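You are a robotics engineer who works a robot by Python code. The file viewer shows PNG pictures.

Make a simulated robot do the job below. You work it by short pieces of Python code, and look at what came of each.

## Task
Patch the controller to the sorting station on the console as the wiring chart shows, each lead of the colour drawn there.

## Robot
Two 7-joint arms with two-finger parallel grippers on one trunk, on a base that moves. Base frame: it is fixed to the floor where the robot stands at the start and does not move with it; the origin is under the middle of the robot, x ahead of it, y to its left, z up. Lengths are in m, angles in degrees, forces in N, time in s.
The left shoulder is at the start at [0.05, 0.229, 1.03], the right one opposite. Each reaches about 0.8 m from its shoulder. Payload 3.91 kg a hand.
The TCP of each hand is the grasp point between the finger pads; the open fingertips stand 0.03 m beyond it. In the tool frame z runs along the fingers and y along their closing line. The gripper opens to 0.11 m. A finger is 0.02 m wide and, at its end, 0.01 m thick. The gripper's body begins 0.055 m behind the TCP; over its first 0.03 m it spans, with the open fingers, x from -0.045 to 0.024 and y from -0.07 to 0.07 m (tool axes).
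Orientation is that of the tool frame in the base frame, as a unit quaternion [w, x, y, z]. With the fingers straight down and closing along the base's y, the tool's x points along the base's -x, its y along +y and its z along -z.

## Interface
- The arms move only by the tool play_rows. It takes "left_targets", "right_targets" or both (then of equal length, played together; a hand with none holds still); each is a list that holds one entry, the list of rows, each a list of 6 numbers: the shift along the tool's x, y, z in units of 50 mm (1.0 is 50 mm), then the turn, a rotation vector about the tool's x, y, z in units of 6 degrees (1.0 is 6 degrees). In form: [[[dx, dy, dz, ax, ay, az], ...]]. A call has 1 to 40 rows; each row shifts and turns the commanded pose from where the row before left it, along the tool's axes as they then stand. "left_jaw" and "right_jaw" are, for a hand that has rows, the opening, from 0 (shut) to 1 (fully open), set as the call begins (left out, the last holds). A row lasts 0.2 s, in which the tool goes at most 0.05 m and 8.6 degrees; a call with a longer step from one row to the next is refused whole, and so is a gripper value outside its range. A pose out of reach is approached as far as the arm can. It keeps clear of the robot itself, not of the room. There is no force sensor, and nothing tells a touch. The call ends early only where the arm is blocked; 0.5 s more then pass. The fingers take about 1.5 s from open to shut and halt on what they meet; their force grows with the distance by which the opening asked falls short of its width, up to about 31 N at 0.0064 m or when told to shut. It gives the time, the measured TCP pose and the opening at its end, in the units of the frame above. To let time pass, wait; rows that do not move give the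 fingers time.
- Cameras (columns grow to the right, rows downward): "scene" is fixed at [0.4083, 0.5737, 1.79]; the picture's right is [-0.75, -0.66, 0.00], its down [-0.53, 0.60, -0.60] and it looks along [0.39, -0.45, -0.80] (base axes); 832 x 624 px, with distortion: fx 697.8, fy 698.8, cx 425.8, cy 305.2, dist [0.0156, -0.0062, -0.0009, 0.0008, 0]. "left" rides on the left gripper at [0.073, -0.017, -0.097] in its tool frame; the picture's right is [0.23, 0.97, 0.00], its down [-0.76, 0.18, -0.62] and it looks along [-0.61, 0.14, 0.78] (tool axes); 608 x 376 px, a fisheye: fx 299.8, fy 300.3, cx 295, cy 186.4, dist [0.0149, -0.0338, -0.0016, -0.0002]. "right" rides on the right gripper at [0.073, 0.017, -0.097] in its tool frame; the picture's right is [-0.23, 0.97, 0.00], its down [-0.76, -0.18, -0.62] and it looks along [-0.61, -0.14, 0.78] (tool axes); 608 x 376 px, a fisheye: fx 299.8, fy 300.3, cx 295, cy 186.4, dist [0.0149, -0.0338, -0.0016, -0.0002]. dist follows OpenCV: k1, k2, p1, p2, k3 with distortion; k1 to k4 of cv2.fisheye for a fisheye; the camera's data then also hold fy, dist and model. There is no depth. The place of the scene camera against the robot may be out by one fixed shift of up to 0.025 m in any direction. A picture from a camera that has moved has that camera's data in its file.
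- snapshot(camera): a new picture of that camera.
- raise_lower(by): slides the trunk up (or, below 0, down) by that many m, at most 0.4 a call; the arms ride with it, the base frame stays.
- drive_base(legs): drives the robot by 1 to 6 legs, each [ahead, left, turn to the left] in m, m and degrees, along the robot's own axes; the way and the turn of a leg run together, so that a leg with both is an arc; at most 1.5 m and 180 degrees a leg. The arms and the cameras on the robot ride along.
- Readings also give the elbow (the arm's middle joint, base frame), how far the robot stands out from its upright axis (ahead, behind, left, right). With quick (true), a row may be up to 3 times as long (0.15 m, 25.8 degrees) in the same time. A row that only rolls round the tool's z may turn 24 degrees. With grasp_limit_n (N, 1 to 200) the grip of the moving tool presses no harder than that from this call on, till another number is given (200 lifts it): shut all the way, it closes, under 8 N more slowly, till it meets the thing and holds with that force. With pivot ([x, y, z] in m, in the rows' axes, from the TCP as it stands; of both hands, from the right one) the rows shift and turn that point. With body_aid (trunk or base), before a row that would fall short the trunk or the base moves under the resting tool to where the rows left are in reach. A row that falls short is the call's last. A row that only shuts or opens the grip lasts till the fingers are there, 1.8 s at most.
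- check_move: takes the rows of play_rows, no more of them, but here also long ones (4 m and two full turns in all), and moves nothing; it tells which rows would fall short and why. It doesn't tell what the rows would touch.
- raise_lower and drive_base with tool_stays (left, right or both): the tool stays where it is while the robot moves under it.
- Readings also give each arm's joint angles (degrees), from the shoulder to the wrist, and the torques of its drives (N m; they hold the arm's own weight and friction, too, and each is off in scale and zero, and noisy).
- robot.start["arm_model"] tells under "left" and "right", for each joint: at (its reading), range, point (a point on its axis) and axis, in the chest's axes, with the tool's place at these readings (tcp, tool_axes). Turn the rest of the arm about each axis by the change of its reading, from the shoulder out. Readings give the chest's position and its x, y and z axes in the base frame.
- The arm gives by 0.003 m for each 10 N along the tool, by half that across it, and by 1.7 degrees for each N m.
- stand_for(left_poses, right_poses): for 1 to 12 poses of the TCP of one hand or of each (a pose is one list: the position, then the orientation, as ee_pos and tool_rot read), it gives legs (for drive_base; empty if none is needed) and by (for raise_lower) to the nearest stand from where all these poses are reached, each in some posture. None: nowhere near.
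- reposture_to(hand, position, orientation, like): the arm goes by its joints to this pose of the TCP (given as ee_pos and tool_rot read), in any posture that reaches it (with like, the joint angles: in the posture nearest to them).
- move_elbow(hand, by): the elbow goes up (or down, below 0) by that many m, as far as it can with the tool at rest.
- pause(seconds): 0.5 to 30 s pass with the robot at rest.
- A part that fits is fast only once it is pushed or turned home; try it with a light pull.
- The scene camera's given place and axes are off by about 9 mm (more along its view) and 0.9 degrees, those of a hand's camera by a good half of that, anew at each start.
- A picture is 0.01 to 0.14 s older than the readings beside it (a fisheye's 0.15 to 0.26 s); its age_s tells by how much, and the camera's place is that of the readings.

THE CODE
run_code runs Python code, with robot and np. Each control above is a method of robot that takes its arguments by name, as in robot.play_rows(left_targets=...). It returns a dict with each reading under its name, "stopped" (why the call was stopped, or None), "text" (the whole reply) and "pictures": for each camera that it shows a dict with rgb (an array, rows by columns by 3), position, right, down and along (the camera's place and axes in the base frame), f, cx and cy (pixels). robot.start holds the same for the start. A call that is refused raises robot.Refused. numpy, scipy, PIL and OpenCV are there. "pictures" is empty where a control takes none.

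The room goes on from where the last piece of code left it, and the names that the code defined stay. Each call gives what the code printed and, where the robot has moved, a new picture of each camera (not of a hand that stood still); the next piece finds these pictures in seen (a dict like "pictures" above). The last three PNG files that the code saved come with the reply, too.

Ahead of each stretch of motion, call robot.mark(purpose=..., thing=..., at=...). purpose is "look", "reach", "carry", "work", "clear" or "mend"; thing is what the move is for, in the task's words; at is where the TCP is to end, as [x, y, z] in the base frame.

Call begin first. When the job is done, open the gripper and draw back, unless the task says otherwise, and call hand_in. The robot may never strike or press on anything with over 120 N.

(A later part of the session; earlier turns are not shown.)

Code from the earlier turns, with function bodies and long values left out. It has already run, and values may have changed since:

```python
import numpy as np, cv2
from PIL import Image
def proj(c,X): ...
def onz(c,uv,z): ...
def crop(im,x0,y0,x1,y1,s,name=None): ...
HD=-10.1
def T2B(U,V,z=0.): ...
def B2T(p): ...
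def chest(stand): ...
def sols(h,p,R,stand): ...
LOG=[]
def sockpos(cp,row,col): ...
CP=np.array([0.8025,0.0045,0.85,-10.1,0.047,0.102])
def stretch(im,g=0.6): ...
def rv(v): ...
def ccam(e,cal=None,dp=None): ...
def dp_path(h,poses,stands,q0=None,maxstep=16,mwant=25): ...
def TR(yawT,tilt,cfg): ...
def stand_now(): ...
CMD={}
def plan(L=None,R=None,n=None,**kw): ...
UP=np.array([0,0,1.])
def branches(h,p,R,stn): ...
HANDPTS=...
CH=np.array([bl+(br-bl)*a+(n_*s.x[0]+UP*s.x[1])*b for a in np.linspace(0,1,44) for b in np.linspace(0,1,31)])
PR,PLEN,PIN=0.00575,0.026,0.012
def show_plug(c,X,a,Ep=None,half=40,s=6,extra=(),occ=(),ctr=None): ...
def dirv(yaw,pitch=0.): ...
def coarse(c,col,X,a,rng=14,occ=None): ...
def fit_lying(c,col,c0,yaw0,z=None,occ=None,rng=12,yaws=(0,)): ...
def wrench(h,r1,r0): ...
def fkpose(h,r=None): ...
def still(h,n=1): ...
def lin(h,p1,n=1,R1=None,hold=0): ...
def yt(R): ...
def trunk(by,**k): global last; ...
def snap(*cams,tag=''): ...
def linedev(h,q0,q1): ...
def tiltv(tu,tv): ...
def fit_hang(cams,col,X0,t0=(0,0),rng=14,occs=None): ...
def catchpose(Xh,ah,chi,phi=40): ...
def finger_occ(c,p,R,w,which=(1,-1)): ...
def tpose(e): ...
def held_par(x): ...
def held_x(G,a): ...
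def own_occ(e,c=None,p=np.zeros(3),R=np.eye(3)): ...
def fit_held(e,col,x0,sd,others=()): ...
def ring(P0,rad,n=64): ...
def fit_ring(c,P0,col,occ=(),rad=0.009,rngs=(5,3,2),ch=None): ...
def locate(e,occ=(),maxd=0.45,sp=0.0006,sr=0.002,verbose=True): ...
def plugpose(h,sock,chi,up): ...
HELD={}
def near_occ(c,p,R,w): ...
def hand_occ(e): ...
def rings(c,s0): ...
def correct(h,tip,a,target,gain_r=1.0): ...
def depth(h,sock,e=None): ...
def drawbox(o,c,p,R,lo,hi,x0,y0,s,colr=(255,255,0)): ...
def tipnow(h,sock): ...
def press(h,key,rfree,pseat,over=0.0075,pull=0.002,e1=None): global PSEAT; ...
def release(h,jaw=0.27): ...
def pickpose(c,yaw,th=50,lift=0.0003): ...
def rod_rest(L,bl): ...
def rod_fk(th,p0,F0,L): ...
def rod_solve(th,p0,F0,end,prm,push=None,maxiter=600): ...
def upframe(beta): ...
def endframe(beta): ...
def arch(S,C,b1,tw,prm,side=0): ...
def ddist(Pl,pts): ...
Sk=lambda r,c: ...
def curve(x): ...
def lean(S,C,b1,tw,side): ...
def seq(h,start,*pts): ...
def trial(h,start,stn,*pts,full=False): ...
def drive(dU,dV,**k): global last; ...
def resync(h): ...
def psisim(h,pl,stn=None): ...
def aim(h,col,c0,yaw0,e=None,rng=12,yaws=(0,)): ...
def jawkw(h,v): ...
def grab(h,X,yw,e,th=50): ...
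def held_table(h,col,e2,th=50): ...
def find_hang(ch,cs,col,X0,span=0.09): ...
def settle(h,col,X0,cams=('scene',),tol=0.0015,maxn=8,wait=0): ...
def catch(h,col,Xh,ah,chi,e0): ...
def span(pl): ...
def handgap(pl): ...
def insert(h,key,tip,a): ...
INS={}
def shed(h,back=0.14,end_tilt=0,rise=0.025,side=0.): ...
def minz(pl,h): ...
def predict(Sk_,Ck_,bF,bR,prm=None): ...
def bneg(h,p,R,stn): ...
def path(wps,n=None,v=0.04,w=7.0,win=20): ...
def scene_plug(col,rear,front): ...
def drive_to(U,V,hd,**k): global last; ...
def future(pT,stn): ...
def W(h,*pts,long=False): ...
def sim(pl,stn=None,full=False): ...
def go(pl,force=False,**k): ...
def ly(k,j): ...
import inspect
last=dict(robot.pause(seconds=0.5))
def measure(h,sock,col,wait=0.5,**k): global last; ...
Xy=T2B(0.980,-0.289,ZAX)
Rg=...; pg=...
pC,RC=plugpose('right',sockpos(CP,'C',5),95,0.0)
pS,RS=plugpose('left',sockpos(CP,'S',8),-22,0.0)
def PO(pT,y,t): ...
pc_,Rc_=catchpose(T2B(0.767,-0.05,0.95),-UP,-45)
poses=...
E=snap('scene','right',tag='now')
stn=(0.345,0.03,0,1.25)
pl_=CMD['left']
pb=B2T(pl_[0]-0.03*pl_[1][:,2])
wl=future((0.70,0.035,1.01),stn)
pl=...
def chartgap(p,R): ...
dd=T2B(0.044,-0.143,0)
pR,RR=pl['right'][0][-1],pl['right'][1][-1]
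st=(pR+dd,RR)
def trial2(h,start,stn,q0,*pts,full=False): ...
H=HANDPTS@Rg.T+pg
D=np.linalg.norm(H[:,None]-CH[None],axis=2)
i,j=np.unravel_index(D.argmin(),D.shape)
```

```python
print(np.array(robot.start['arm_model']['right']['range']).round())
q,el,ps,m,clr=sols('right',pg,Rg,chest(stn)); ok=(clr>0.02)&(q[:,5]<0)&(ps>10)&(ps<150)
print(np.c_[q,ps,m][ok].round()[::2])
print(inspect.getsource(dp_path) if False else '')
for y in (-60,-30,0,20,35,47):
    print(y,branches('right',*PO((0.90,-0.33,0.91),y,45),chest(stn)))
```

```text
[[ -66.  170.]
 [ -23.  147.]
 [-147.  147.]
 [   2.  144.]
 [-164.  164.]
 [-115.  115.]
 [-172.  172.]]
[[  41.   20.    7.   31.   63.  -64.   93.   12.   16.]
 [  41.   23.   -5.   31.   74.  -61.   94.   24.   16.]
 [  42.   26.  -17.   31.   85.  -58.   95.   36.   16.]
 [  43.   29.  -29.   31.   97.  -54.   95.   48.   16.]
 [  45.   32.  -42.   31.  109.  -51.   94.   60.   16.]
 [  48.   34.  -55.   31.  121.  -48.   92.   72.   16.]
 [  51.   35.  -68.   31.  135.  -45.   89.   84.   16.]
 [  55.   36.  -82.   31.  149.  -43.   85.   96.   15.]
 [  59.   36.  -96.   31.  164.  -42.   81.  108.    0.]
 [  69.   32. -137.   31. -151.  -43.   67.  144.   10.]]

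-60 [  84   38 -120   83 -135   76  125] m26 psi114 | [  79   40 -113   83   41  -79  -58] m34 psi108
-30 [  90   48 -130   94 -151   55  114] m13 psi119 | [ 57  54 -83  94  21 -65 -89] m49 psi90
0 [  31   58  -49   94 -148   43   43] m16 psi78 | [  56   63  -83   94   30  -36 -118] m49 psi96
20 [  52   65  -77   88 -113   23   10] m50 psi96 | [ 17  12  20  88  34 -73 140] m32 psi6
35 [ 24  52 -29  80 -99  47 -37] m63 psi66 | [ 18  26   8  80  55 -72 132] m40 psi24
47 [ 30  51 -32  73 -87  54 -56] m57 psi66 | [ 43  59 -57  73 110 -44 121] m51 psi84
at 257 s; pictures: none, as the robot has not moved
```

```python
pl=plan(L=W('left',(pb,158,-40,0.5),((0.677,0.275,0.965),152,-38),(wl,135,-38)),R=W('right',((0.83,-0.15,0.95),200,10),((0.82,-0.18,0.955),140,25)),w=8,v=0.045)
print(sim(pl),handgap(pl),minz(pl,'right'))
pR,RR=pl['right'][0][-1],pl['right'][1][-1]
print([round(chartgap(pR+t*dd,RR),3) for t in np.linspace(0,1,6)])
d=dp_path('right',list(zip(*pl['right'])),[stand_now()]*len(pl['right'][0]),np.array(last['right_joint angles']))
o=trial2('right',(pR+dd,RR),stn,d['q'][-1],((0.90,-0.345,0.925),75,42),((0.965,-0.305,0.872),47,50),((0.965,-0.305,0.827),47,50),full=True)
o2=trial2('right',o[0],stn,o[1],((0.955,-0.31,0.93),55,45),((0.91,-0.335,1.12),130,15),((0.87,-0.33,1.30),210,-15),((0.83,-0.27,1.32),270,-32),full=True)
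```

```text
left rows 20 min margin 9 clr 110 chart 0.222 end q [  93.   30. -113.  133.   37.  -58.   77.] psi [102. 102.]
right rows 20 min margin 23 clr 113 chart 0.061 end q [  81.   43. -100.   50.  114.  -91.   45.] psi [102. 102.]
True 0.31730580214393767 0.9048956762020166
[np.float64(0.094), np.float64(0.085), np.float64(0.077), np.float64(0.077), np.float64(0.088), np.float64(0.093)]
right rows 17 min margin 17.0 chart 0.022 end q [ 53.  36. -75.  32. 142. -44.  88.]
[[  81.   42. -100.   49.  114.  -91.   45.   24.  144.  102.   93.]
 [  81.   41. -100.   48.  114.  -91.   45.   24.  147.  102.   92.]
 [  80.   41.  -99.   45.  117.  -91.   48.   24.  151.  102.   90.]
 [  79.   41.  -99.   43.  119.  -90.   51.   25.  150.  102.   89.]
 [  78.   41.  -98.   40.  122.  -89.   55.   25.  150.  102.   85.]
 [  74.   42.  -90.   39.  119.  -90.   60.   24.  150.   96.   85.]
 [  73.   43.  -89.   39.  122.  -87.   64.   24.  152.   96.   86.]
 [  72.   44.  -88.   39.  125.  -84.   68.   24.  154.   96.   90.]
 [  71.   46.  -87.   41.  127.  -81.   73.   26.  156.   96.   96.]
 [  69.   48.  -86.   43.  129.  -77.   77.   28.  159.   96.  103.]
 [  67.   50.  -85.   46.  131.  -72.   82.   31.  162.   96.  111.]
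 [  65.   51.  -84.   47.  133.  -66.   86.   31.  162.   96.  116.]
 [  63.   50.  -83.   48.  135.  -60.   89.   29.  160.   96.  112.]
 [  62.   48.  -83.   47.  138.  -53.   92.   26.  157.   96.   84.]
 [  60.   46.  -83.   47.  140.  -46.   94.   24.  154.   96.   55.]
 [  55.   43.  -75.   44.  136.  -43.   96.   28.  131.   90.   31.]
 [  54.   38.  -75.   36.  140.  -43.   91.   21.  105.   90.   24.]
 [  53.   36.  -75.   32.  142.  -44.   88.   17.   94.   90.   22.]]
right rows 38 min margin 17.0 chart 0.022 end q [ 133.   52. -115.   70.  141.  -97.  -67.]
[[  53.   36.  -75.   32.  142.  -44.   88.   17.   94.   90.   22.]
 [  54.   38.  -75.   35.  139.  -44.   90.   20.  106.   90.   25.]
 [  59.   43.  -83.   43.  141.  -43.   95.   23.  139.   96.   34.]
 [  64.   47.  -85.   50.  135.  -46.  101.   29.  156.   96.   54.]
 [  68.   49.  -87.   52.  133.  -52.  102.   31.  160.   96.   74.]
 [  72.   48.  -88.   50.  131.  -58.  100.   33.  160.   96.   91.]
 [  75.   47.  -90.   48.  130.  -65.   97.   33.  158.   96.   95.]
 [  78.   45.  -91.   45.  129.  -72.   93.   30.  157.   96.   90.]
 [  81.   44.  -93.   43.  127.  -77.   89.   28.  155.   96.   85.]
 [  84.   42.  -94.   41.  125.  -82.   85.   26.  153.   96.   82.]
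 [  86.   41.  -95.   40.  123.  -87.   81.   25.  151.   96.   83.]
 [  91.   40. -103.   40.  126.  -89.   75.   25.  150.  102.   84.]
 [  96.   39. -111.   40.  129.  -90.   70.   25.  148.  108.   90.]
 [ 101.   37. -119.   41.  132.  -91.   65.   24.  146.  114.   97.]
 [ 104.   37. -120.   43.  130.  -93.   60.   22.  145.  114.  106.]
 [ 106.   38. -121.   45.  128.  -94.   56.   21.  145.  114.  116.]
 [ 109.   38. -122.   48.  125.  -94.   52.   21.  145.  114.  124.]
 [ 112.   39. -123.   51.  124.  -94.   48.   21.  145.  114.  132.]
 [ 115.   39. -124.   55.  122.  -94.   43.   21.  144.  114.  142.]
 [ 118.   40. -125.   58.  121.  -94.   39.   21.  145.  114.  153.]
 [ 121.   41. -126.   61.  120.  -93.   34.   21.  145.  114.  166.]
 [ 121.   43. -120.   64.  114.  -95.   30.   20.  149.  108.  181.]
 [ 124.   44. -121.   67.  114.  -94.   25.   21.  150.  108.  196.]
 [ 127.   45. -122.   69.  114.  -92.   19.   23.  150.  108.  212.]
 [ 131.   46. -124.   71.  115.  -91.   13.   23.  151.  108.  228.]
 [ 129.   48. -117.   72.  112.  -93.    8.   22.  156.  102.  244.]
 [ 132.   49. -119.   73.  114.  -92.    1.   23.  156.  102.  261.]
 [ 135.   49. -121.   73.  117.  -91.   -6.   24.  157.  102.  278.]
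 [ 137.   50. -122.   73.  119.  -89.  -13.   25.  157.  102.  293.]
 [ 134.   52. -115.   74.  117.  -91.  -17.   24.  162.   96.  290.]
 [ 135.   53. -116.   75.  120.  -90.  -24.   25.  163.   96.  285.]
 [ 136.   54. -116.   76.  123.  -90.  -30.   25.  164.   96.  281.]
 [ 136.   54. -117.   75.  126.  -90.  -36.   25.  164.   96.  277.]
 [ 136.   54. -117.   75.  129.  -90.  -43.   25.  165.   96.  275.]
 [ 136.   54. -117.   74.  133.  -91.  -49.   24.  164.   96.  275.]
 [ 135.   53. -116.   73.  136.  -92.  -55.   23.  164.   96.  275.]
 [ 134.   53. -116.   72.  139.  -94.  -61.   21.  163.   96.  275.]
 [ 133.   52. -115.   71.  141.  -96.  -66.   19.  162.   96.  275.]
 [ 133.   52. -115.   70.  141.  -97.  -67.   18.  161.   96.  276.]]
at 257 s; pictures: none, as the robot has not moved
```

```python
robot.mark(purpose='clear',thing='yellow plug in socket METAL',at=[float(v) for v in T2B(*wl)])
release('left')
pl=plan(L=W('left',(pb,158,-40,0.5),((0.677,0.275,0.965),152,-38),(wl,135,-38)),R=W('right',((0.83,-0.15,0.95),200,10),((0.82,-0.18,0.955),140,25)),w=8,v=0.045)
r=go(pl,rj=0.28)
```

```text
left rows 20 min margin 9 clr 108 chart 0.221 end q [  93.   30. -113.  133.   37.  -58.   77.] psi [102. 102.]
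right rows 20 min margin 23 clr 113 chart 0.061 end q [  81.   42. -100.   49.  114.  -91.   45.] psi [102. 102.]
t 262.0 stopped None
  left T [0.6559 0.181  1.0095] err mm(T) [ 0.1 -0.4 -0.3] deg [0.08 0.08 0.07] w 0.0297 q [98.1, 27.9, -117.9, 133.3, 37.3, -54.6, 81.1]
  right T [ 0.819  -0.1802  0.9533] err mm(T) [-1.  -0.2 -1.7] deg [ 0.29  0.04 -0.03] w 0.0307 q [82.4, 42.4, -102.2, 49.3, 115.4, -90.8, 44.2]
at 262 s; pictures: scene, right, left
```

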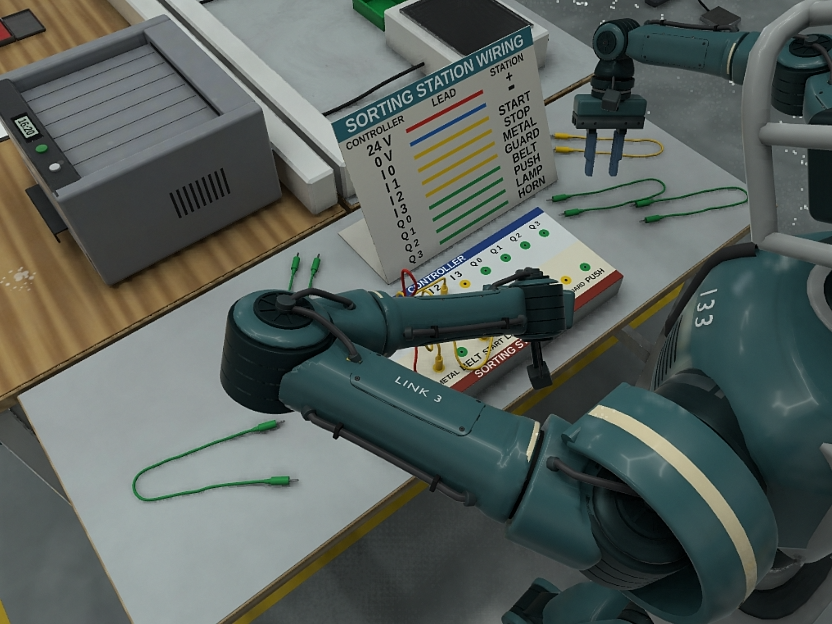

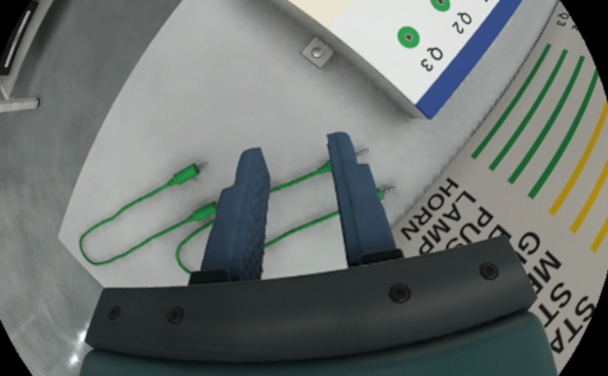

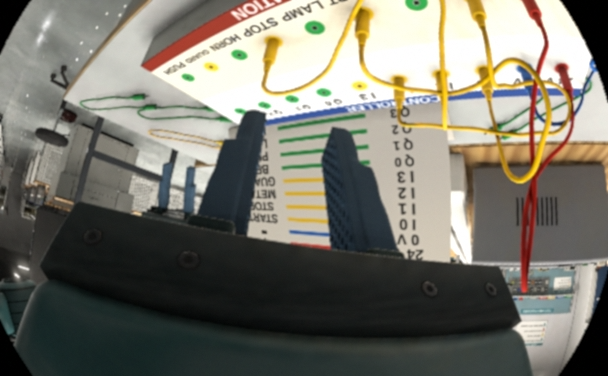

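```python
pg,Rg=pickpose(Xy,47+HD,50)
robot.mark(purpose='reach',thing='plug of the last yellow lead',at=[float(v) for v in pg])
r=drive_to(0.345,0.03,0)
if not r['stopped']:
    hv=B2T(pg+0.045*UP)
    r=go(plan(R=W('right',((0.90,-0.345,0.925),75,42),(hv,47,50,0.7)),w=8,v=0.045),rj=0.28)
    last=dict(robot.pause(seconds=0.5))
    X,yw,e=aim('right','y',Xy,47+HD,rng=20,yaws=(-8,0,8))
```

```text
chest T [0.3451 0.0301 1.2467] heading 0.6 None {'left': array([0.701, 0.038, 1.01 ]), 'right': array([ 0.865, -0.324,  0.954])}
right rows 16 min margin 22 clr 138 chart 0.030 end q [ 58.  46. -83.  48. 142. -39.  97.] psi [102.  96.]
t 268.2 stopped None
  right T [ 0.9668 -0.3043  0.8724] err mm(T) [1.7 0.6 0.8] deg [-0.02  0.4  -0.02] w 0.0307 q [57.6, 45.7, -80.4, 48.5, 138.7, -39.4, 99.0]
  plug at [ 0.9821 -0.283   0.8058] yaw 46.3 moved mm [2.1 6.  0. ] [0.09] [165] q 0.94
at 269 s; pictures: scene, right, left, a.png
```

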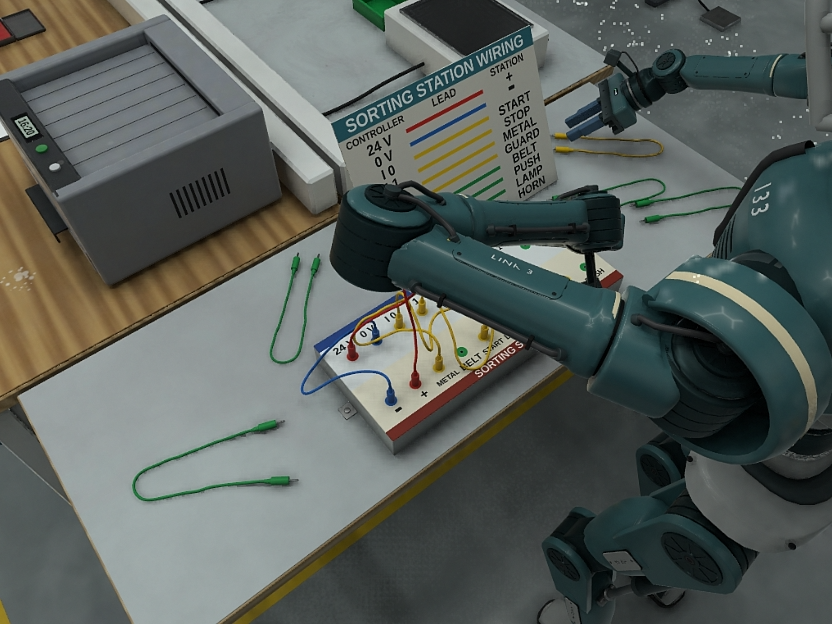

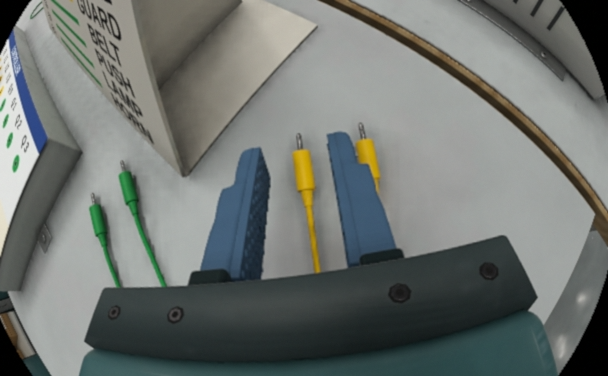

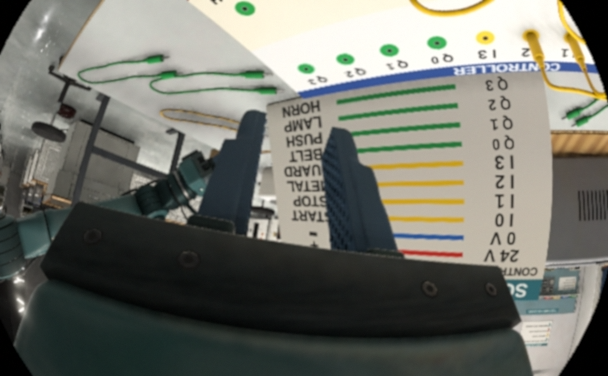

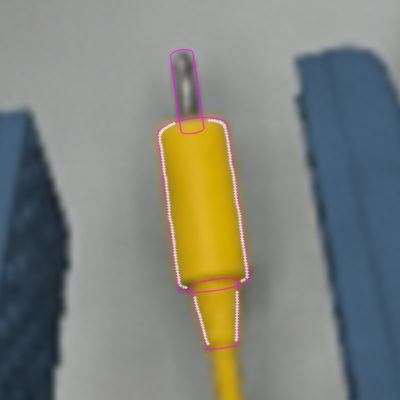

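```python
e2=grab('right',X,yw,e)
if e2: held_table('right','y',e2)
```

```text
down: give 1.2 F [-0.6 -0.3  2.9] None
  width 0.0104 q [52.6, 38.4, -75.4, 37.0, 140.8, -40.9, 90.6]
  held [-0.4 -5.9 49.7 -0.2  0.4] [0.2] [125]
at 271 s; pictures: scene, right, a.png
```

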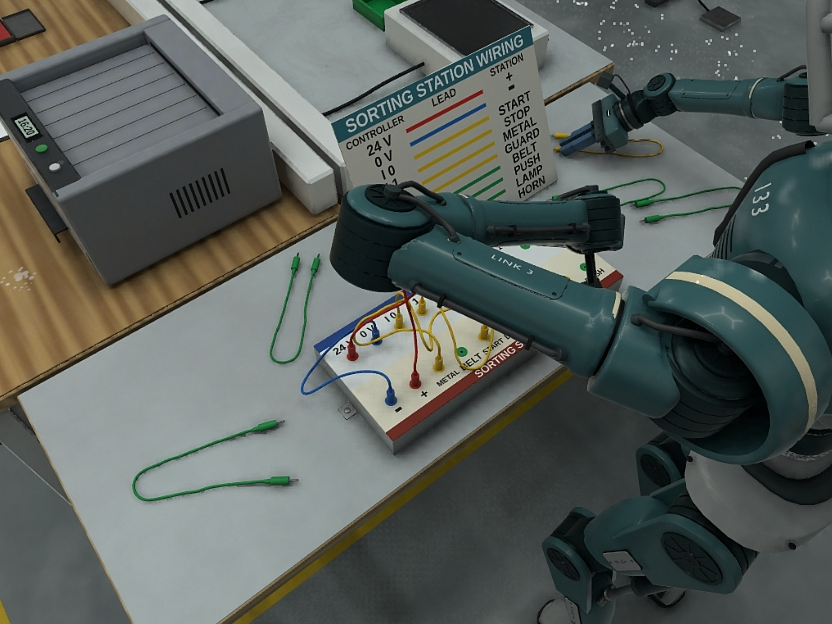

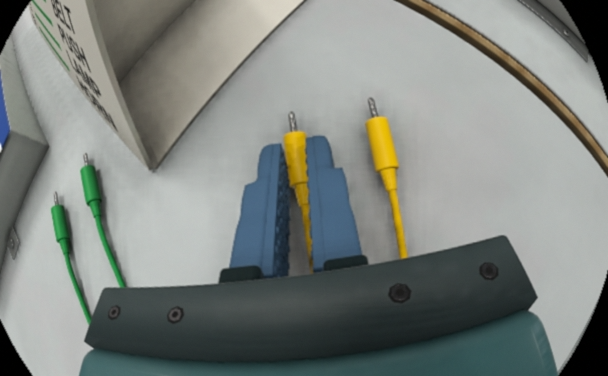

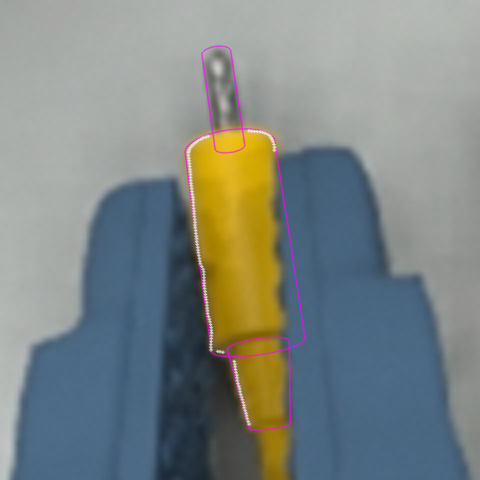

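```python
E=snap('scene','left',tag='now'); cs_=ccam(E['scene']); cl_=ccam(E['left'])
im=E['scene']['c']['rgb'].copy(); im2=E['left']['c']['rgb'].copy()
stn_=stand_now()
for U,V,z in [(0.767,-0.05,0.95),(0.78,-0.09,0.95),(0.80,-0.10,0.96),(0.80,-0.13,0.95),(0.82,-0.08,0.97),(0.78,-0.10,0.99),(0.80,-0.07,1.0)]:
    P=T2B(U,V,z); a_=proj(cs_,P[None])[0]; b_=proj(cl_,P[None])[0]
    cv2.circle(im,tuple(int(v) for v in a_),3,(255,0,255),1); cv2.circle(im2,tuple(int(v) for v in b_),4,(255,0,255),1)
    pc_,Rc_=catchpose(P,-UP,-45)
    print((U,V,z),a_.round(),b_.round(),'left',bneg('left',pc_,Rc_,stn_),'right',bneg('right',*PO((U+0.008,V-0.06,z+0.37),270,-32),stn_))
crop(im,480,120,700,280,5,'a.png'); Image.fromarray(im2).save('b.png')
```

```text
(0.767, -0.05, 0.95) [571. 211.] [263. 131.] left 31 right 29
(0.78, -0.09, 0.95) [583. 195.] [239. 143.] left 35 right 27
(0.8, -0.1, 0.96) [579. 182.] [244. 161.] left 33 right 24
(0.8, -0.13, 0.95) [590. 178.] [226. 154.] left 27 right 23
(0.82, -0.08, 0.97) [563. 176.] [271. 176.] left 36 right 24
(0.78, -0.1, 0.99) [591. 175.] [223. 185.] left 33 right 22
(0.8, -0.07, 1.0) [570. 171.] [260. 202.] left 36 right 21
at 271 s; pictures: a.png, b.png
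```

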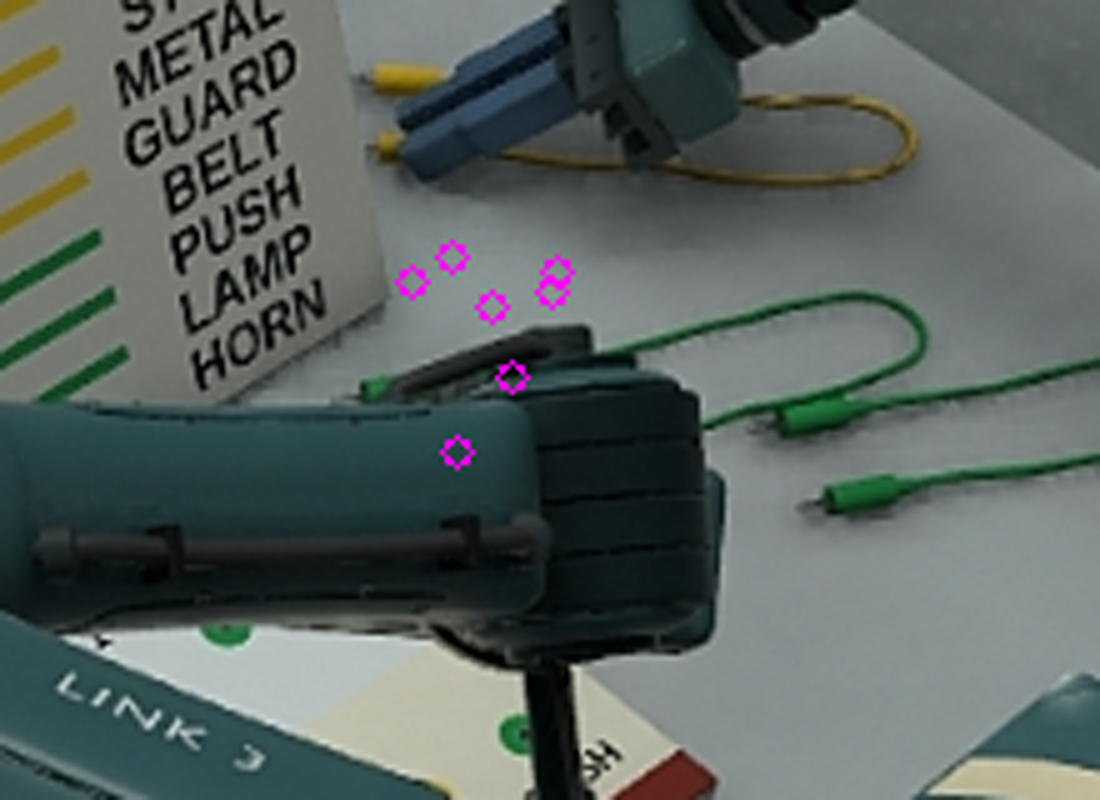

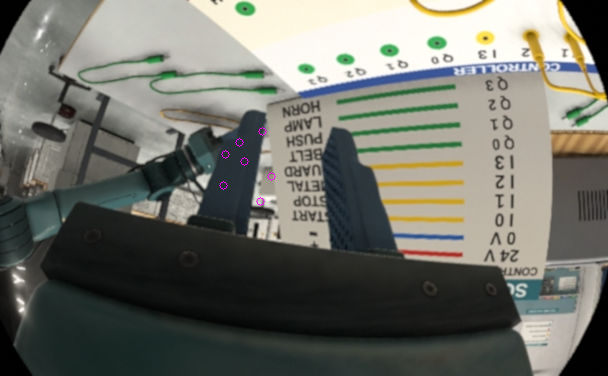

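```python
robot.mark(purpose='carry',thing='last yellow lead',at=[float(v) for v in T2B(0.86,-0.31,1.345)])
p0=B2T(CMD['right'][0])
pl=plan(R=W('right',((p0[0]-0.003,p0[1]-0.006,0.88),50,47,0.8),((0.925,-0.35,1.10),120,18),((0.895,-0.35,1.27),200,-12),((0.86,-0.31,1.345),270,-32)),w=8.2,v=0.045)
r=go(pl)
```

```text
right rows 32 min margin 10 clr 93 chart 0.016 end q [ 136.   43. -129.   50.  151. -104.  -80.] psi [ 90. 108.]
NOT PLAYED: model
at 271 s; pictures: none, as the robot has not moved
```

```python
print(HANDPTS.round(3).tolist())
HP0=HANDPTS.copy()
m_=(HANDPTS[:,2]>-0.05)&(np.abs(HANDPTS[:,1])>0.04); HANDPTS[m_,1]=np.sign(HANDPTS[m_,1])*0.04
print(m_.sum())
r=go(pl)
```

```text
[[-0.01, -0.065, 0.03], [-0.01, 0.065, 0.03], [0.01, -0.065, 0.03], [0.01, 0.065, 0.03], [-0.045, -0.07, -0.055], [-0.045, -0.07, -0.085], [-0.045, 0.07, -0.055], [-0.045, 0.07, -0.085], [0.024, -0.07, -0.055], [0.024, -0.07, -0.085], [0.024, 0.07, -0.055], [0.024, 0.07, -0.085], [0.095, -0.035, -0.08], [0.095, -0.035, -0.115], [0.095, 0.035, -0.08], [0.095, 0.035, -0.115], [0.055, 0.0, -0.19], [-0.055, 0.0, -0.19], [0.0, 0.055, -0.19], [0.0, -0.055, -0.19]]
4
right rows 32 min margin 10 clr 93 chart 0.038 end q [ 136.   43. -129.   50.  151. -104.  -80.] psi [ 90. 108.]
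t 277.4 stopped None
  right T [ 0.8626 -0.3104  1.3457] err mm(T) [ 2.6 -0.4  0.7] deg [0.05 0.07 0.16] w 0.0104 q [115.3, 46.1, -80.5, 49.1, 120.8, -115.2, -68.7]
at 277 s; pictures: scene, right
```

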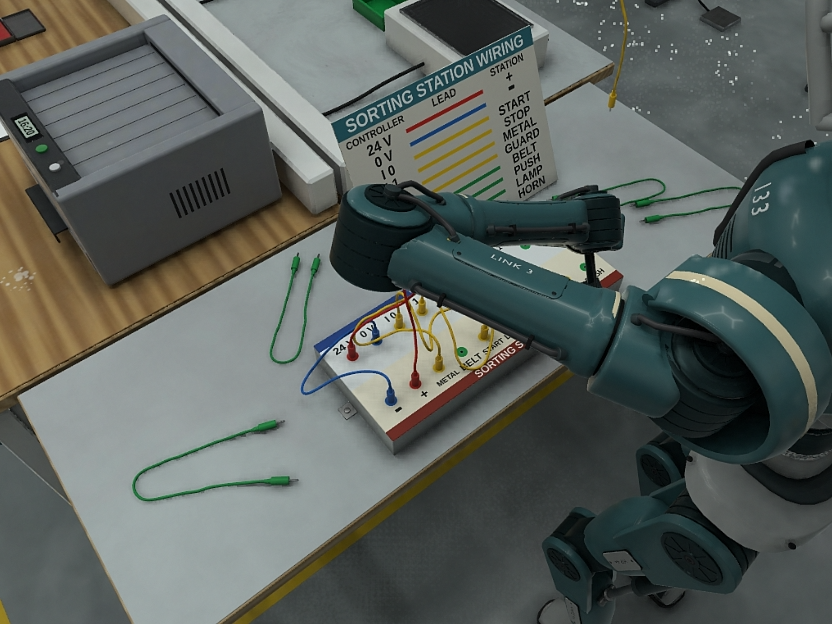

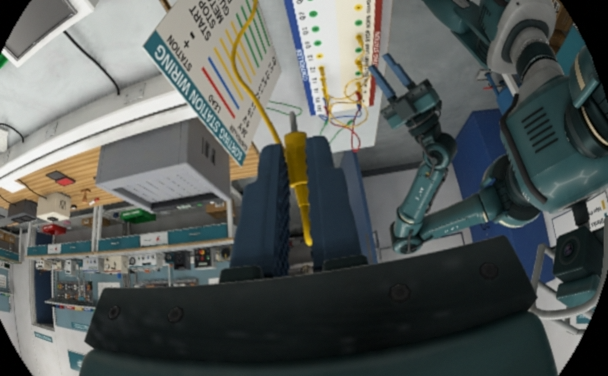

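```python
pts=[]
for k in range(4):
    last=dict(robot.pause(seconds=0.5)) if k else last
    E=snap('scene','left',tag='now'); im=E['scene']['c']['rgb']; cs_=ccam(E['scene'])
    sub=im[60:130,570:660].astype(float); ys=(sub[...,0]+sub[...,1])/2-sub[...,2]>45
    yy,xx=np.nonzero(ys); i=yy.max(); px=[570+xx[yy>i-8].mean(),60+i-5]; pts.append(px)
    print(px,B2T(onz(cs_,[px],0.975)[0]))
Image.fromarray(E['left']['c']['rgb']).save('b.png'); crop(im,560,0,680,130,5,'a.png')
```

```text
[np.float64(611.9777777777778), np.int64(115)] [ 0.8695 -0.2555  0.975 ]
[np.float64(612.469387755102), np.int64(116)] [ 0.8671 -0.2541  0.975 ]
[np.float64(612.7142857142857), np.int64(117)] [ 0.865  -0.2524  0.975 ]
[np.float64(612.7142857142857), np.int64(117)] [ 0.865  -0.2524  0.975 ]
at 282 s; pictures: scene, b.png, a.png
```

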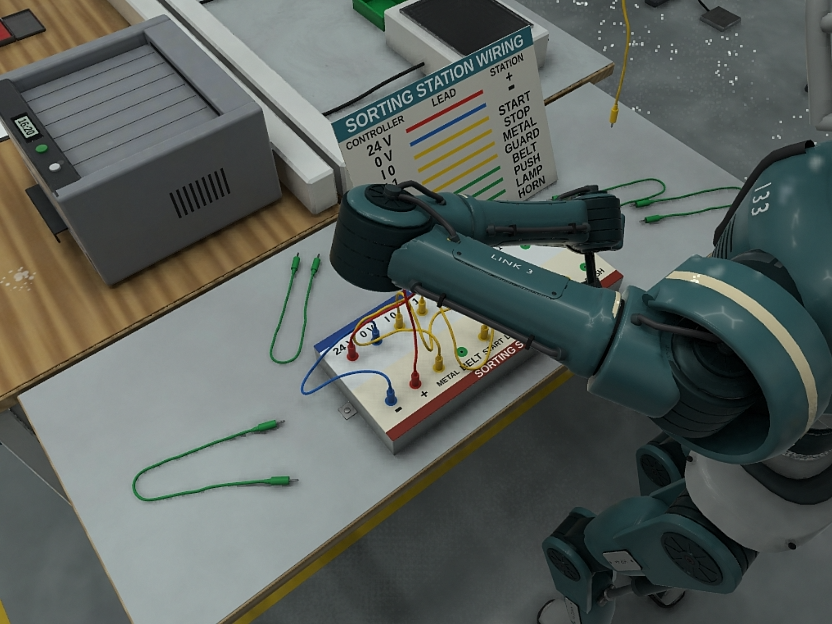

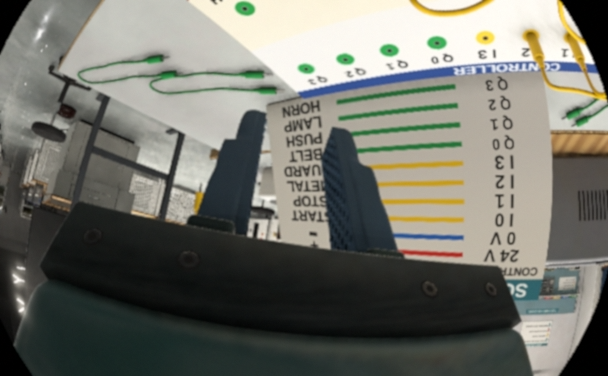

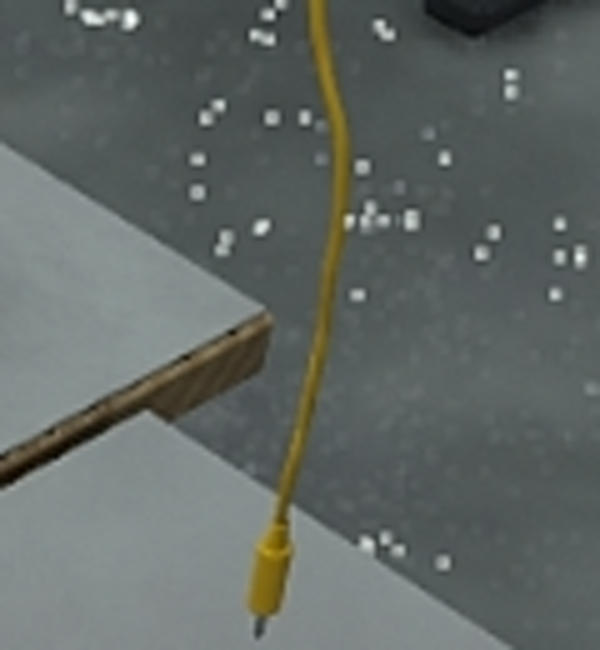

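```python
robot.mark(purpose='carry',thing='last yellow lead to the left hand',at=[float(v) for v in T2B(0.82,-0.133,1.338)])
pl=plan(R=W('right',((0.82,-0.133,1.338),270,-31)),win=(48,62)); n=len(pl['right'][0])-1; pl.update(still('left',n))
r=go(pl,lj=0.45)
Xh,ah,E=settle('left','y',T2B(0.825,-0.075,0.968),wait=3,tol=0.002)
```

```text
right rows 16 min margin 2 clr 144 chart 0.296 end q [ 128.   43. -102.   80.  139.  -89.  -47.] psi [78. 96.]
left rows 16 min margin 10 clr 112 chart 0.250 end q [  99.   28. -119.  134.   37.  -54.   82.] psi [108. 108.]
t 285.9 stopped None
  right T [ 0.8204 -0.1326  1.3378] err mm(T) [ 0.4  0.4 -0.2] deg [ 0.19  0.26 -0.19] w 0.0104 q [113.3, 42.4, -77.7, 79.5, 126.1, -97.2, -39.2]
  left T [0.7022 0.0372 1.0113] err mm(T) [ 1.1 -0.9  1.6] deg [0.07 0.02 0.09] w 0.0495 q [98.1, 27.9, -117.9, 133.3, 37.3, -54.6, 81.1]
   [ 0.8254 -0.0894  0.9741] [-4.4 -3.1] [0.14, 0.53] [98, 51] q 0.86 0.87
   [ 0.8178 -0.0753  0.9765] [-3.2 -3.7] [0.16, 0.08] [103, 48] q 0.86 0.89
   [ 0.8174 -0.0747  0.9766] [-2.2 -4.3] [0.2, 0.06] [105, 44] q 0.85 0.90
at 292 s; pictures: scene, right, left, a.png
```

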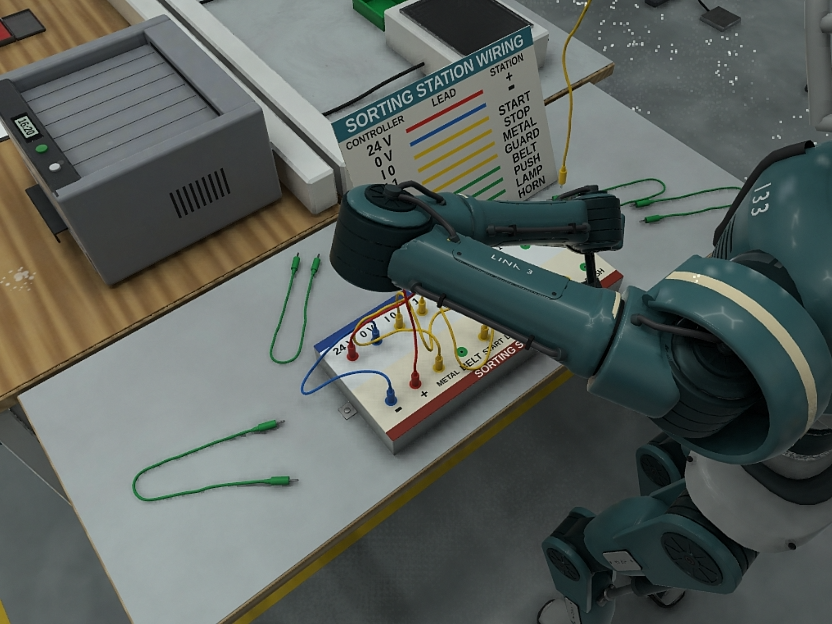

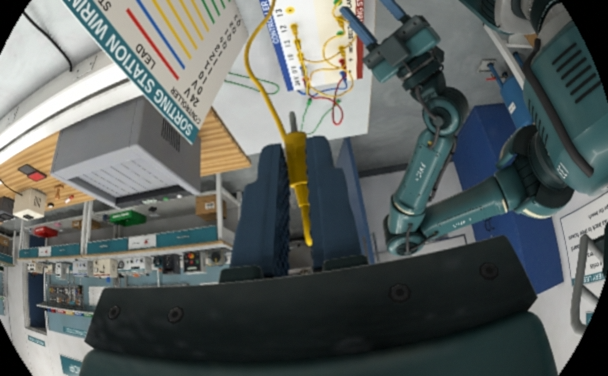

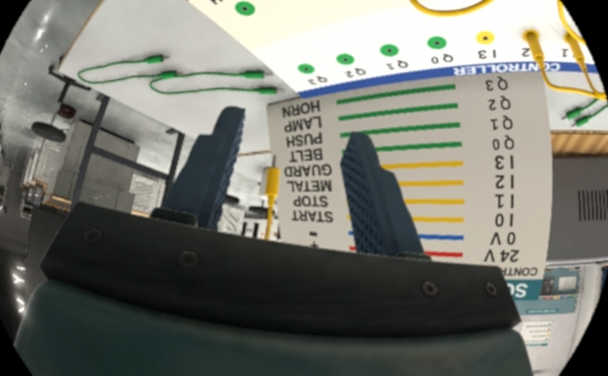

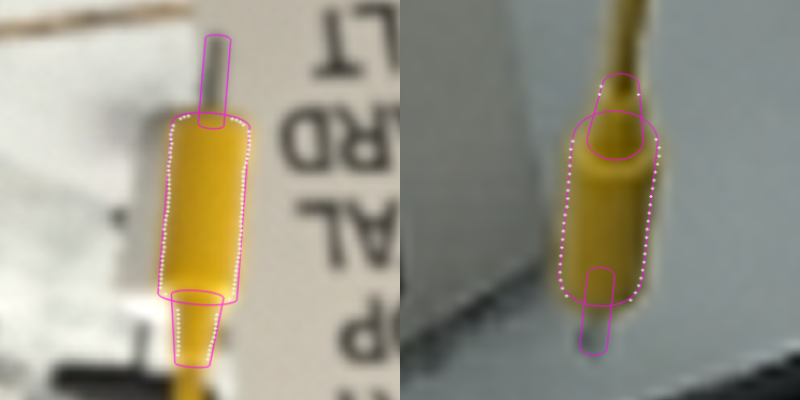

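```python
e2=catch('left','y',Xh,ah,-45,E['left'])
```

```text
left rows 9 min margin 10 clr 101 chart 0.148 end q [  94.   11. -113.  102.   47.  -44.   71.] psi [108. 108.]
  expected in hand [-0.3  0.1 50.   0.9 -2.7] shift px [ 2. -1.] q 0.93
  width 0.0107 held [ 0.2 -0.1 50.4  0.2 -0.1] [0.32] [142]
at 295 s; pictures: scene, left, a.png
```

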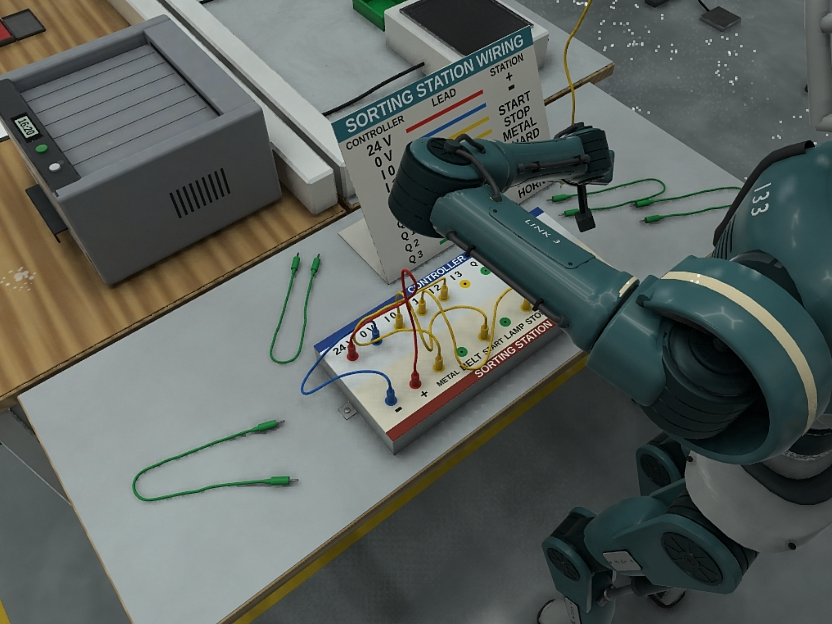

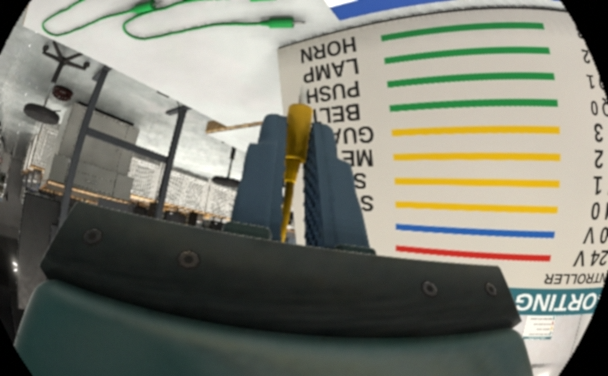

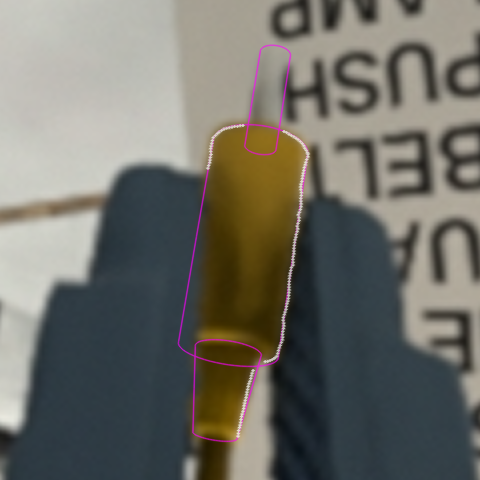

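```python
C5=sockpos(CP,'C',5); pC,RC=plugpose('right',C5,95,0.007); tC=B2T(pC); print(tC,yt(RC))
pl=plan(R=W('right',((0.82,-0.13,1.20),272,-34),((0.82,-0.09,1.02),275,-38),((0.826,-0.01,0.925),275,-40),((tC[0]+0.003,tC[1]-0.04,0.908),275,-40.3,0.7))+[(pC,RC,0.4)],
        L=W('left',((0.745,-0.005,1.015),137,-37,0.6),((0.69,0.07,1.02),140,-34,0.4)),w=8,v=0.04,win=25)
print(sim(pl),span(pl).round(2),handgap(pl))
```

```text
[0.8232 0.1062 0.9049] (np.float64(-84.99999999999999), np.float64(-40.3105356938639))
left rows 19 min margin 5 clr 101 chart 0.148 end q [ 102.   32. -118.  138.   44.  -58.   82.] psi [108. 108.]
right rows 19 min margin 17 clr 99 chart 0.088 end q [ 68.  16. -93.  74. 101. -44. -49.] psi [78. 84.]
True [0.34 0.33 0.31 0.27 0.23 0.19 0.16 0.13 0.11 0.1  0.1  0.1  0.12 0.14 0.15 0.16 0.17 0.17 0.18 0.18] 0.03467673462475117
at 295 s; pictures: none, as the robot has not moved
```

```python
def both(pR,pL):
    o={}; n=max(len(pR['right'][0]),len(pL['left'][0]))
    for h,p in(('right',pR),('left',pL)):
        P,R=p[h]; k=n-len(P); o[h]=(np.concatenate([P,np.repeat(P[-1:],k,0)]),np.concatenate([R,np.repeat(R[-1:],k,0)]))
    return o
pR_=plan(R=W('right',((0.825,-0.135,1.20),272,-34),((0.83,-0.11,1.02),275,-38),((0.83,-0.015,0.925),275,-40),((tC[0]+0.003,tC[1]-0.04,0.908),275,-40.3,0.7))+[(pC,RC,0.4)],w=8,v=0.04,win=25)
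for wl,y_,t_ in(((0.68,0.07,1.02),138,-28),((0.675,0.085,1.01),138,-26),((0.67,0.10,1.02),140,-24)):
    pL_=plan(L=W('left',(wl,y_,t_)),w=8,v=0.022,win=25)
    pl=both(pR_,pL_); print(sim(pl),span(pl).round(2),handgap(pl))
```

```text
right rows 20 min margin 17 clr 99 chart 0.087 end q [ 68.  16. -93.  74. 101. -44. -49.] psi [78. 84.]
left rows 20 min margin 7 clr 101 chart 0.148 end q [ 103.   31. -116.  137.   54.  -59.   75.] psi [108. 108.]
True [0.34 0.33 0.31 0.28 0.25 0.22 0.2  0.19 0.18 0.19 0.19 0.18 0.17 0.17 0.17 0.17 0.17 0.18 0.18 0.18 0.18] 0.043765988245362424
right rows 20 min margin 17 clr 99 chart 0.087 end q [ 68.  16. -93.  74. 101. -44. -49.] psi [78. 84.]
left rows 20 min margin 6 clr 101 chart 0.148 end q [ 102.   33. -118.  138.   54.  -58.   74.] psi [108. 108.]
True [0.34 0.33 0.31 0.28 0.25 0.22 0.2  0.19 0.18 0.18 0.19 0.19 0.18 0.18 0.17 0.17 0.17 0.17 0.17 0.18 0.18] 0.05101354893009644
right rows 20 min margin 17 clr 99 chart 0.087 end q [ 68.  16. -93.  74. 101. -44. -49.] psi [78. 84.]
left rows 20 min margin 4 clr 101 chart 0.148 end q [ 104.   36. -117.  140.   59.  -60.   72.] psi [108. 108.]
True [0.34 0.33 0.31 0.28 0.25 0.22 0.2  0.18 0.18 0.18 0.19 0.19 0.19 0.19 0.18 0.18 0.18 0.18 0.18 0.18 0.18] 0.06563734877126103
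at 295 s; pictures: none, as the robot has not moved
```

```python
pL_=plan(L=W('left',((0.675,0.088,1.012),138,-26)),w=8,v=0.022,win=25); pl=both(pR_,pL_)
robot.mark(purpose='carry',thing='yellow plug to socket I3',at=[float(v) for v in pC])
r=go(pl)
if r and not r['stopped']: x,tip,a,E=measure('right',C5,'y',other=False,sd=(0.7,.3,.7,.3,.6))
```

```text
right rows 20 min margin 17 clr 99 chart 0.087 end q [ 68.  16. -93.  74. 101. -44. -49.] psi [78. 84.]
left rows 20 min margin 5 clr 101 chart 0.148 end q [ 102.   34. -118.  138.   55.  -58.   73.] psi [108. 108.]
t 299.4 stopped None
  right T [0.8217 0.1066 0.9055] err mm(T) [-1.5  0.4  0.6] deg [ 0.26  0.12 -0.19] w 0.0104 q [69.5, 15.8, -95.9, 74.2, 104.5, -42.4, -49.8]
  left T [0.6748 0.0883 1.0121] err mm(T) [-0.2  0.3  0.1] deg [-0.22  0.04 -0.23] w 0.0107 q [106.0, 32.5, -121.1, 138.1, 54.4, -54.8, 75.1]
  locate right ['C5', 'C6', 'S3', 'S5'] rms 0.04 dp [ 0.5 -0.7 -0.2] [-0.02  0.02  0.16]
  held [ 2.3 -5.8 49.7  0.1  0.8] sd [0.3 0.3 0.7 0.1 0.5] [0.43] [124] | tip-sock [-0.9 -1.   5.1] lean [-0.6  0.2]
at 300 s; pictures: scene, right, left, a.png
```

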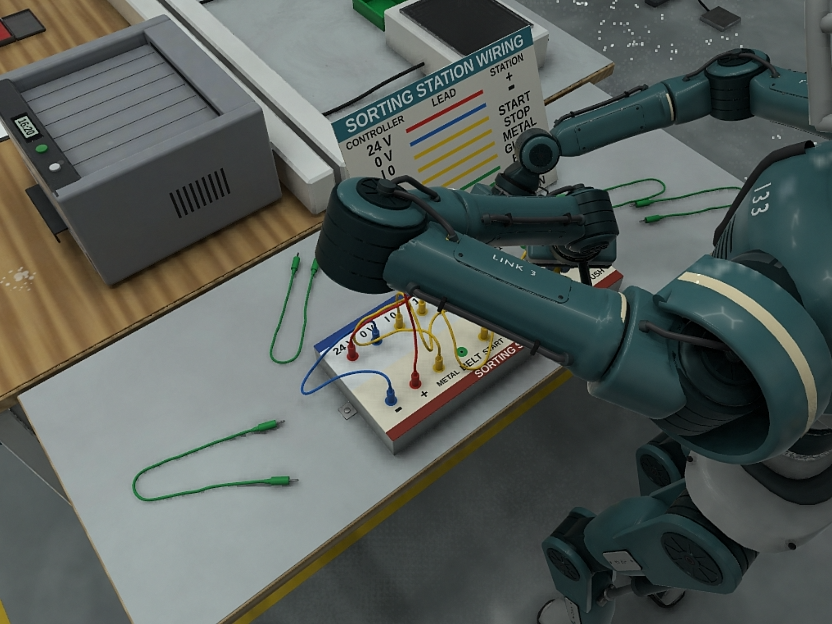

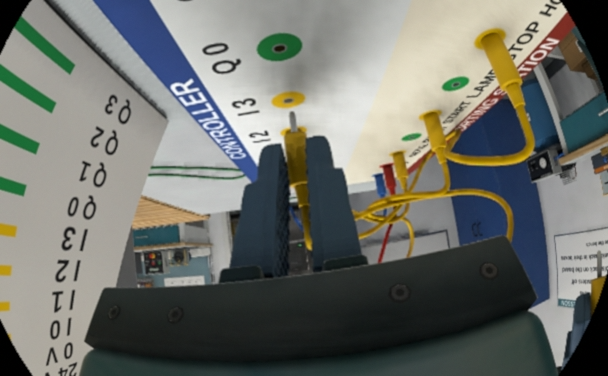

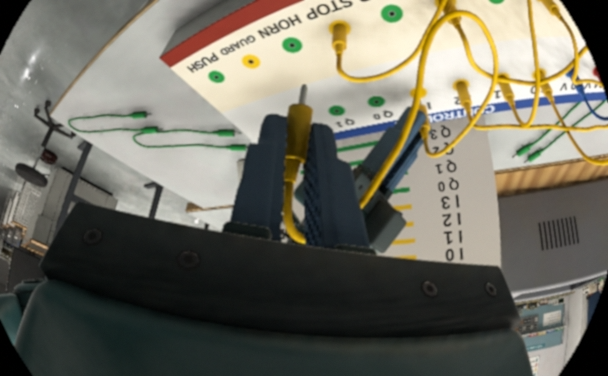

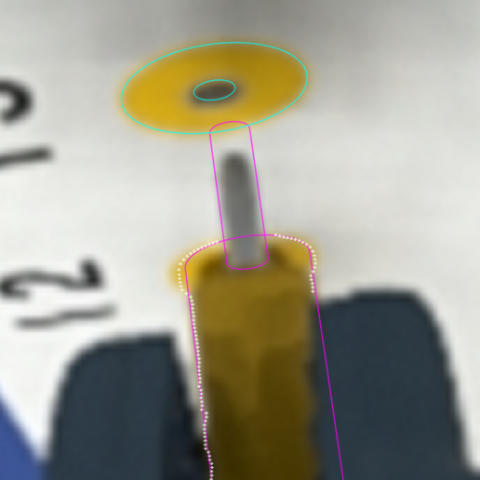

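```python
def known(h,sock,e,xh=None):
    p,R=tpose(e); G,at=held_par(HELD[h] if xh is None else xh); X=p+R@G; a=R@at; tip=X+a*(PLEN/2+PIN); c=ccam(e)
    print('  tip-sock',(B2T(tip-sock)*1000).round(1),'lean',np.degrees(B2T(a)[:2]).round(1))
    Image.fromarray(cv2.resize(show_plug(c,X,a,np.zeros((0,2)),45,6,extra=rings(c,sock),ctr=tip-a*0.012),(540,540))).save('a.png'); return tip,a
tip,a=known('right',C5,E['right'])
```

```text
tip-sock [-0.5 -0.8  7.8] lean [-0.2  0.2]
at 300 s; pictures: a.png
```

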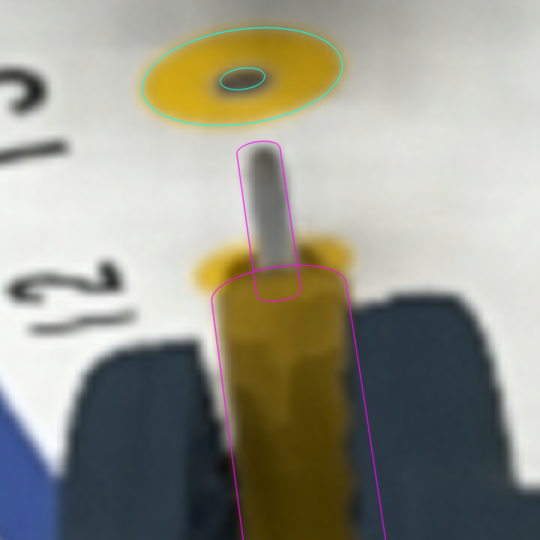

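```python
ok=insert('right',('C',5),tip,a); print(ok)
last=dict(robot.pause(seconds=0.5)); print(depth('right',C5)[0])
```

```text
entered: tip [ 0.6  0.8 -0.8] F [-0.5 -2.6 10.3]
  NOT IN
False
[ 0.7  0.6 12.6]
at 302 s; pictures: scene, right, b.png
```

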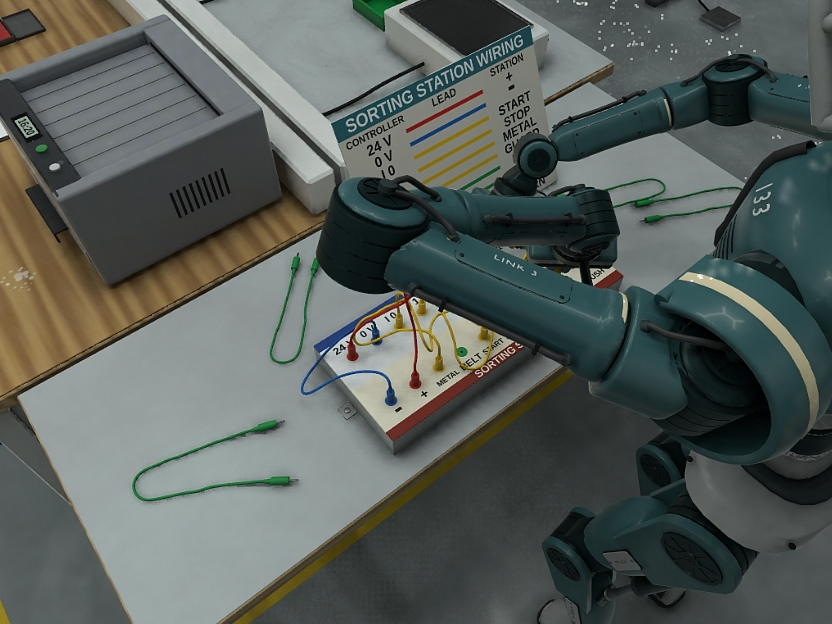

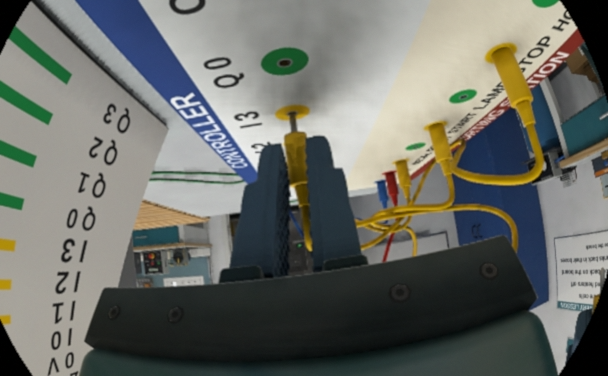

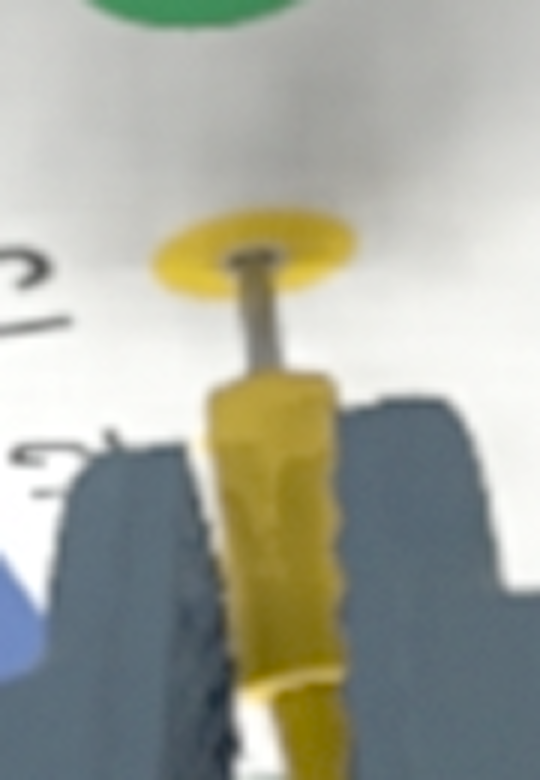

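```python
E=snap('right','left',tag='rim'); e=E['right']; locate(e,hand_occ(e)); tip,a=known('right',C5,e)
print(wrench('right',last,INS['rfree'])[0],B2T(CMD['right'][0]),B2T(tpose(e)[0]))
Image.fromarray(np.hstack([crop(stretch(e['c']['rgb']),272,97,312,137,15),crop(stretch(E['left']['c']['rgb']),400,75,440,115,15)])).save('b.png')
```

```text
locate right ['C5', 'C6', 'S3', 'S5'] rms 0.05 dp [ 0.1 -0.1 -0.4] [-0.06  0.01  0.14]
  tip-sock [ 0.7  0.8 -0.9] lean [0.1 0.2]
[-1.  -3.1 10.5] [0.8236 0.1071 0.8906] [0.8238 0.1068 0.8969]
at 302 s; pictures: a.png, b.png
```

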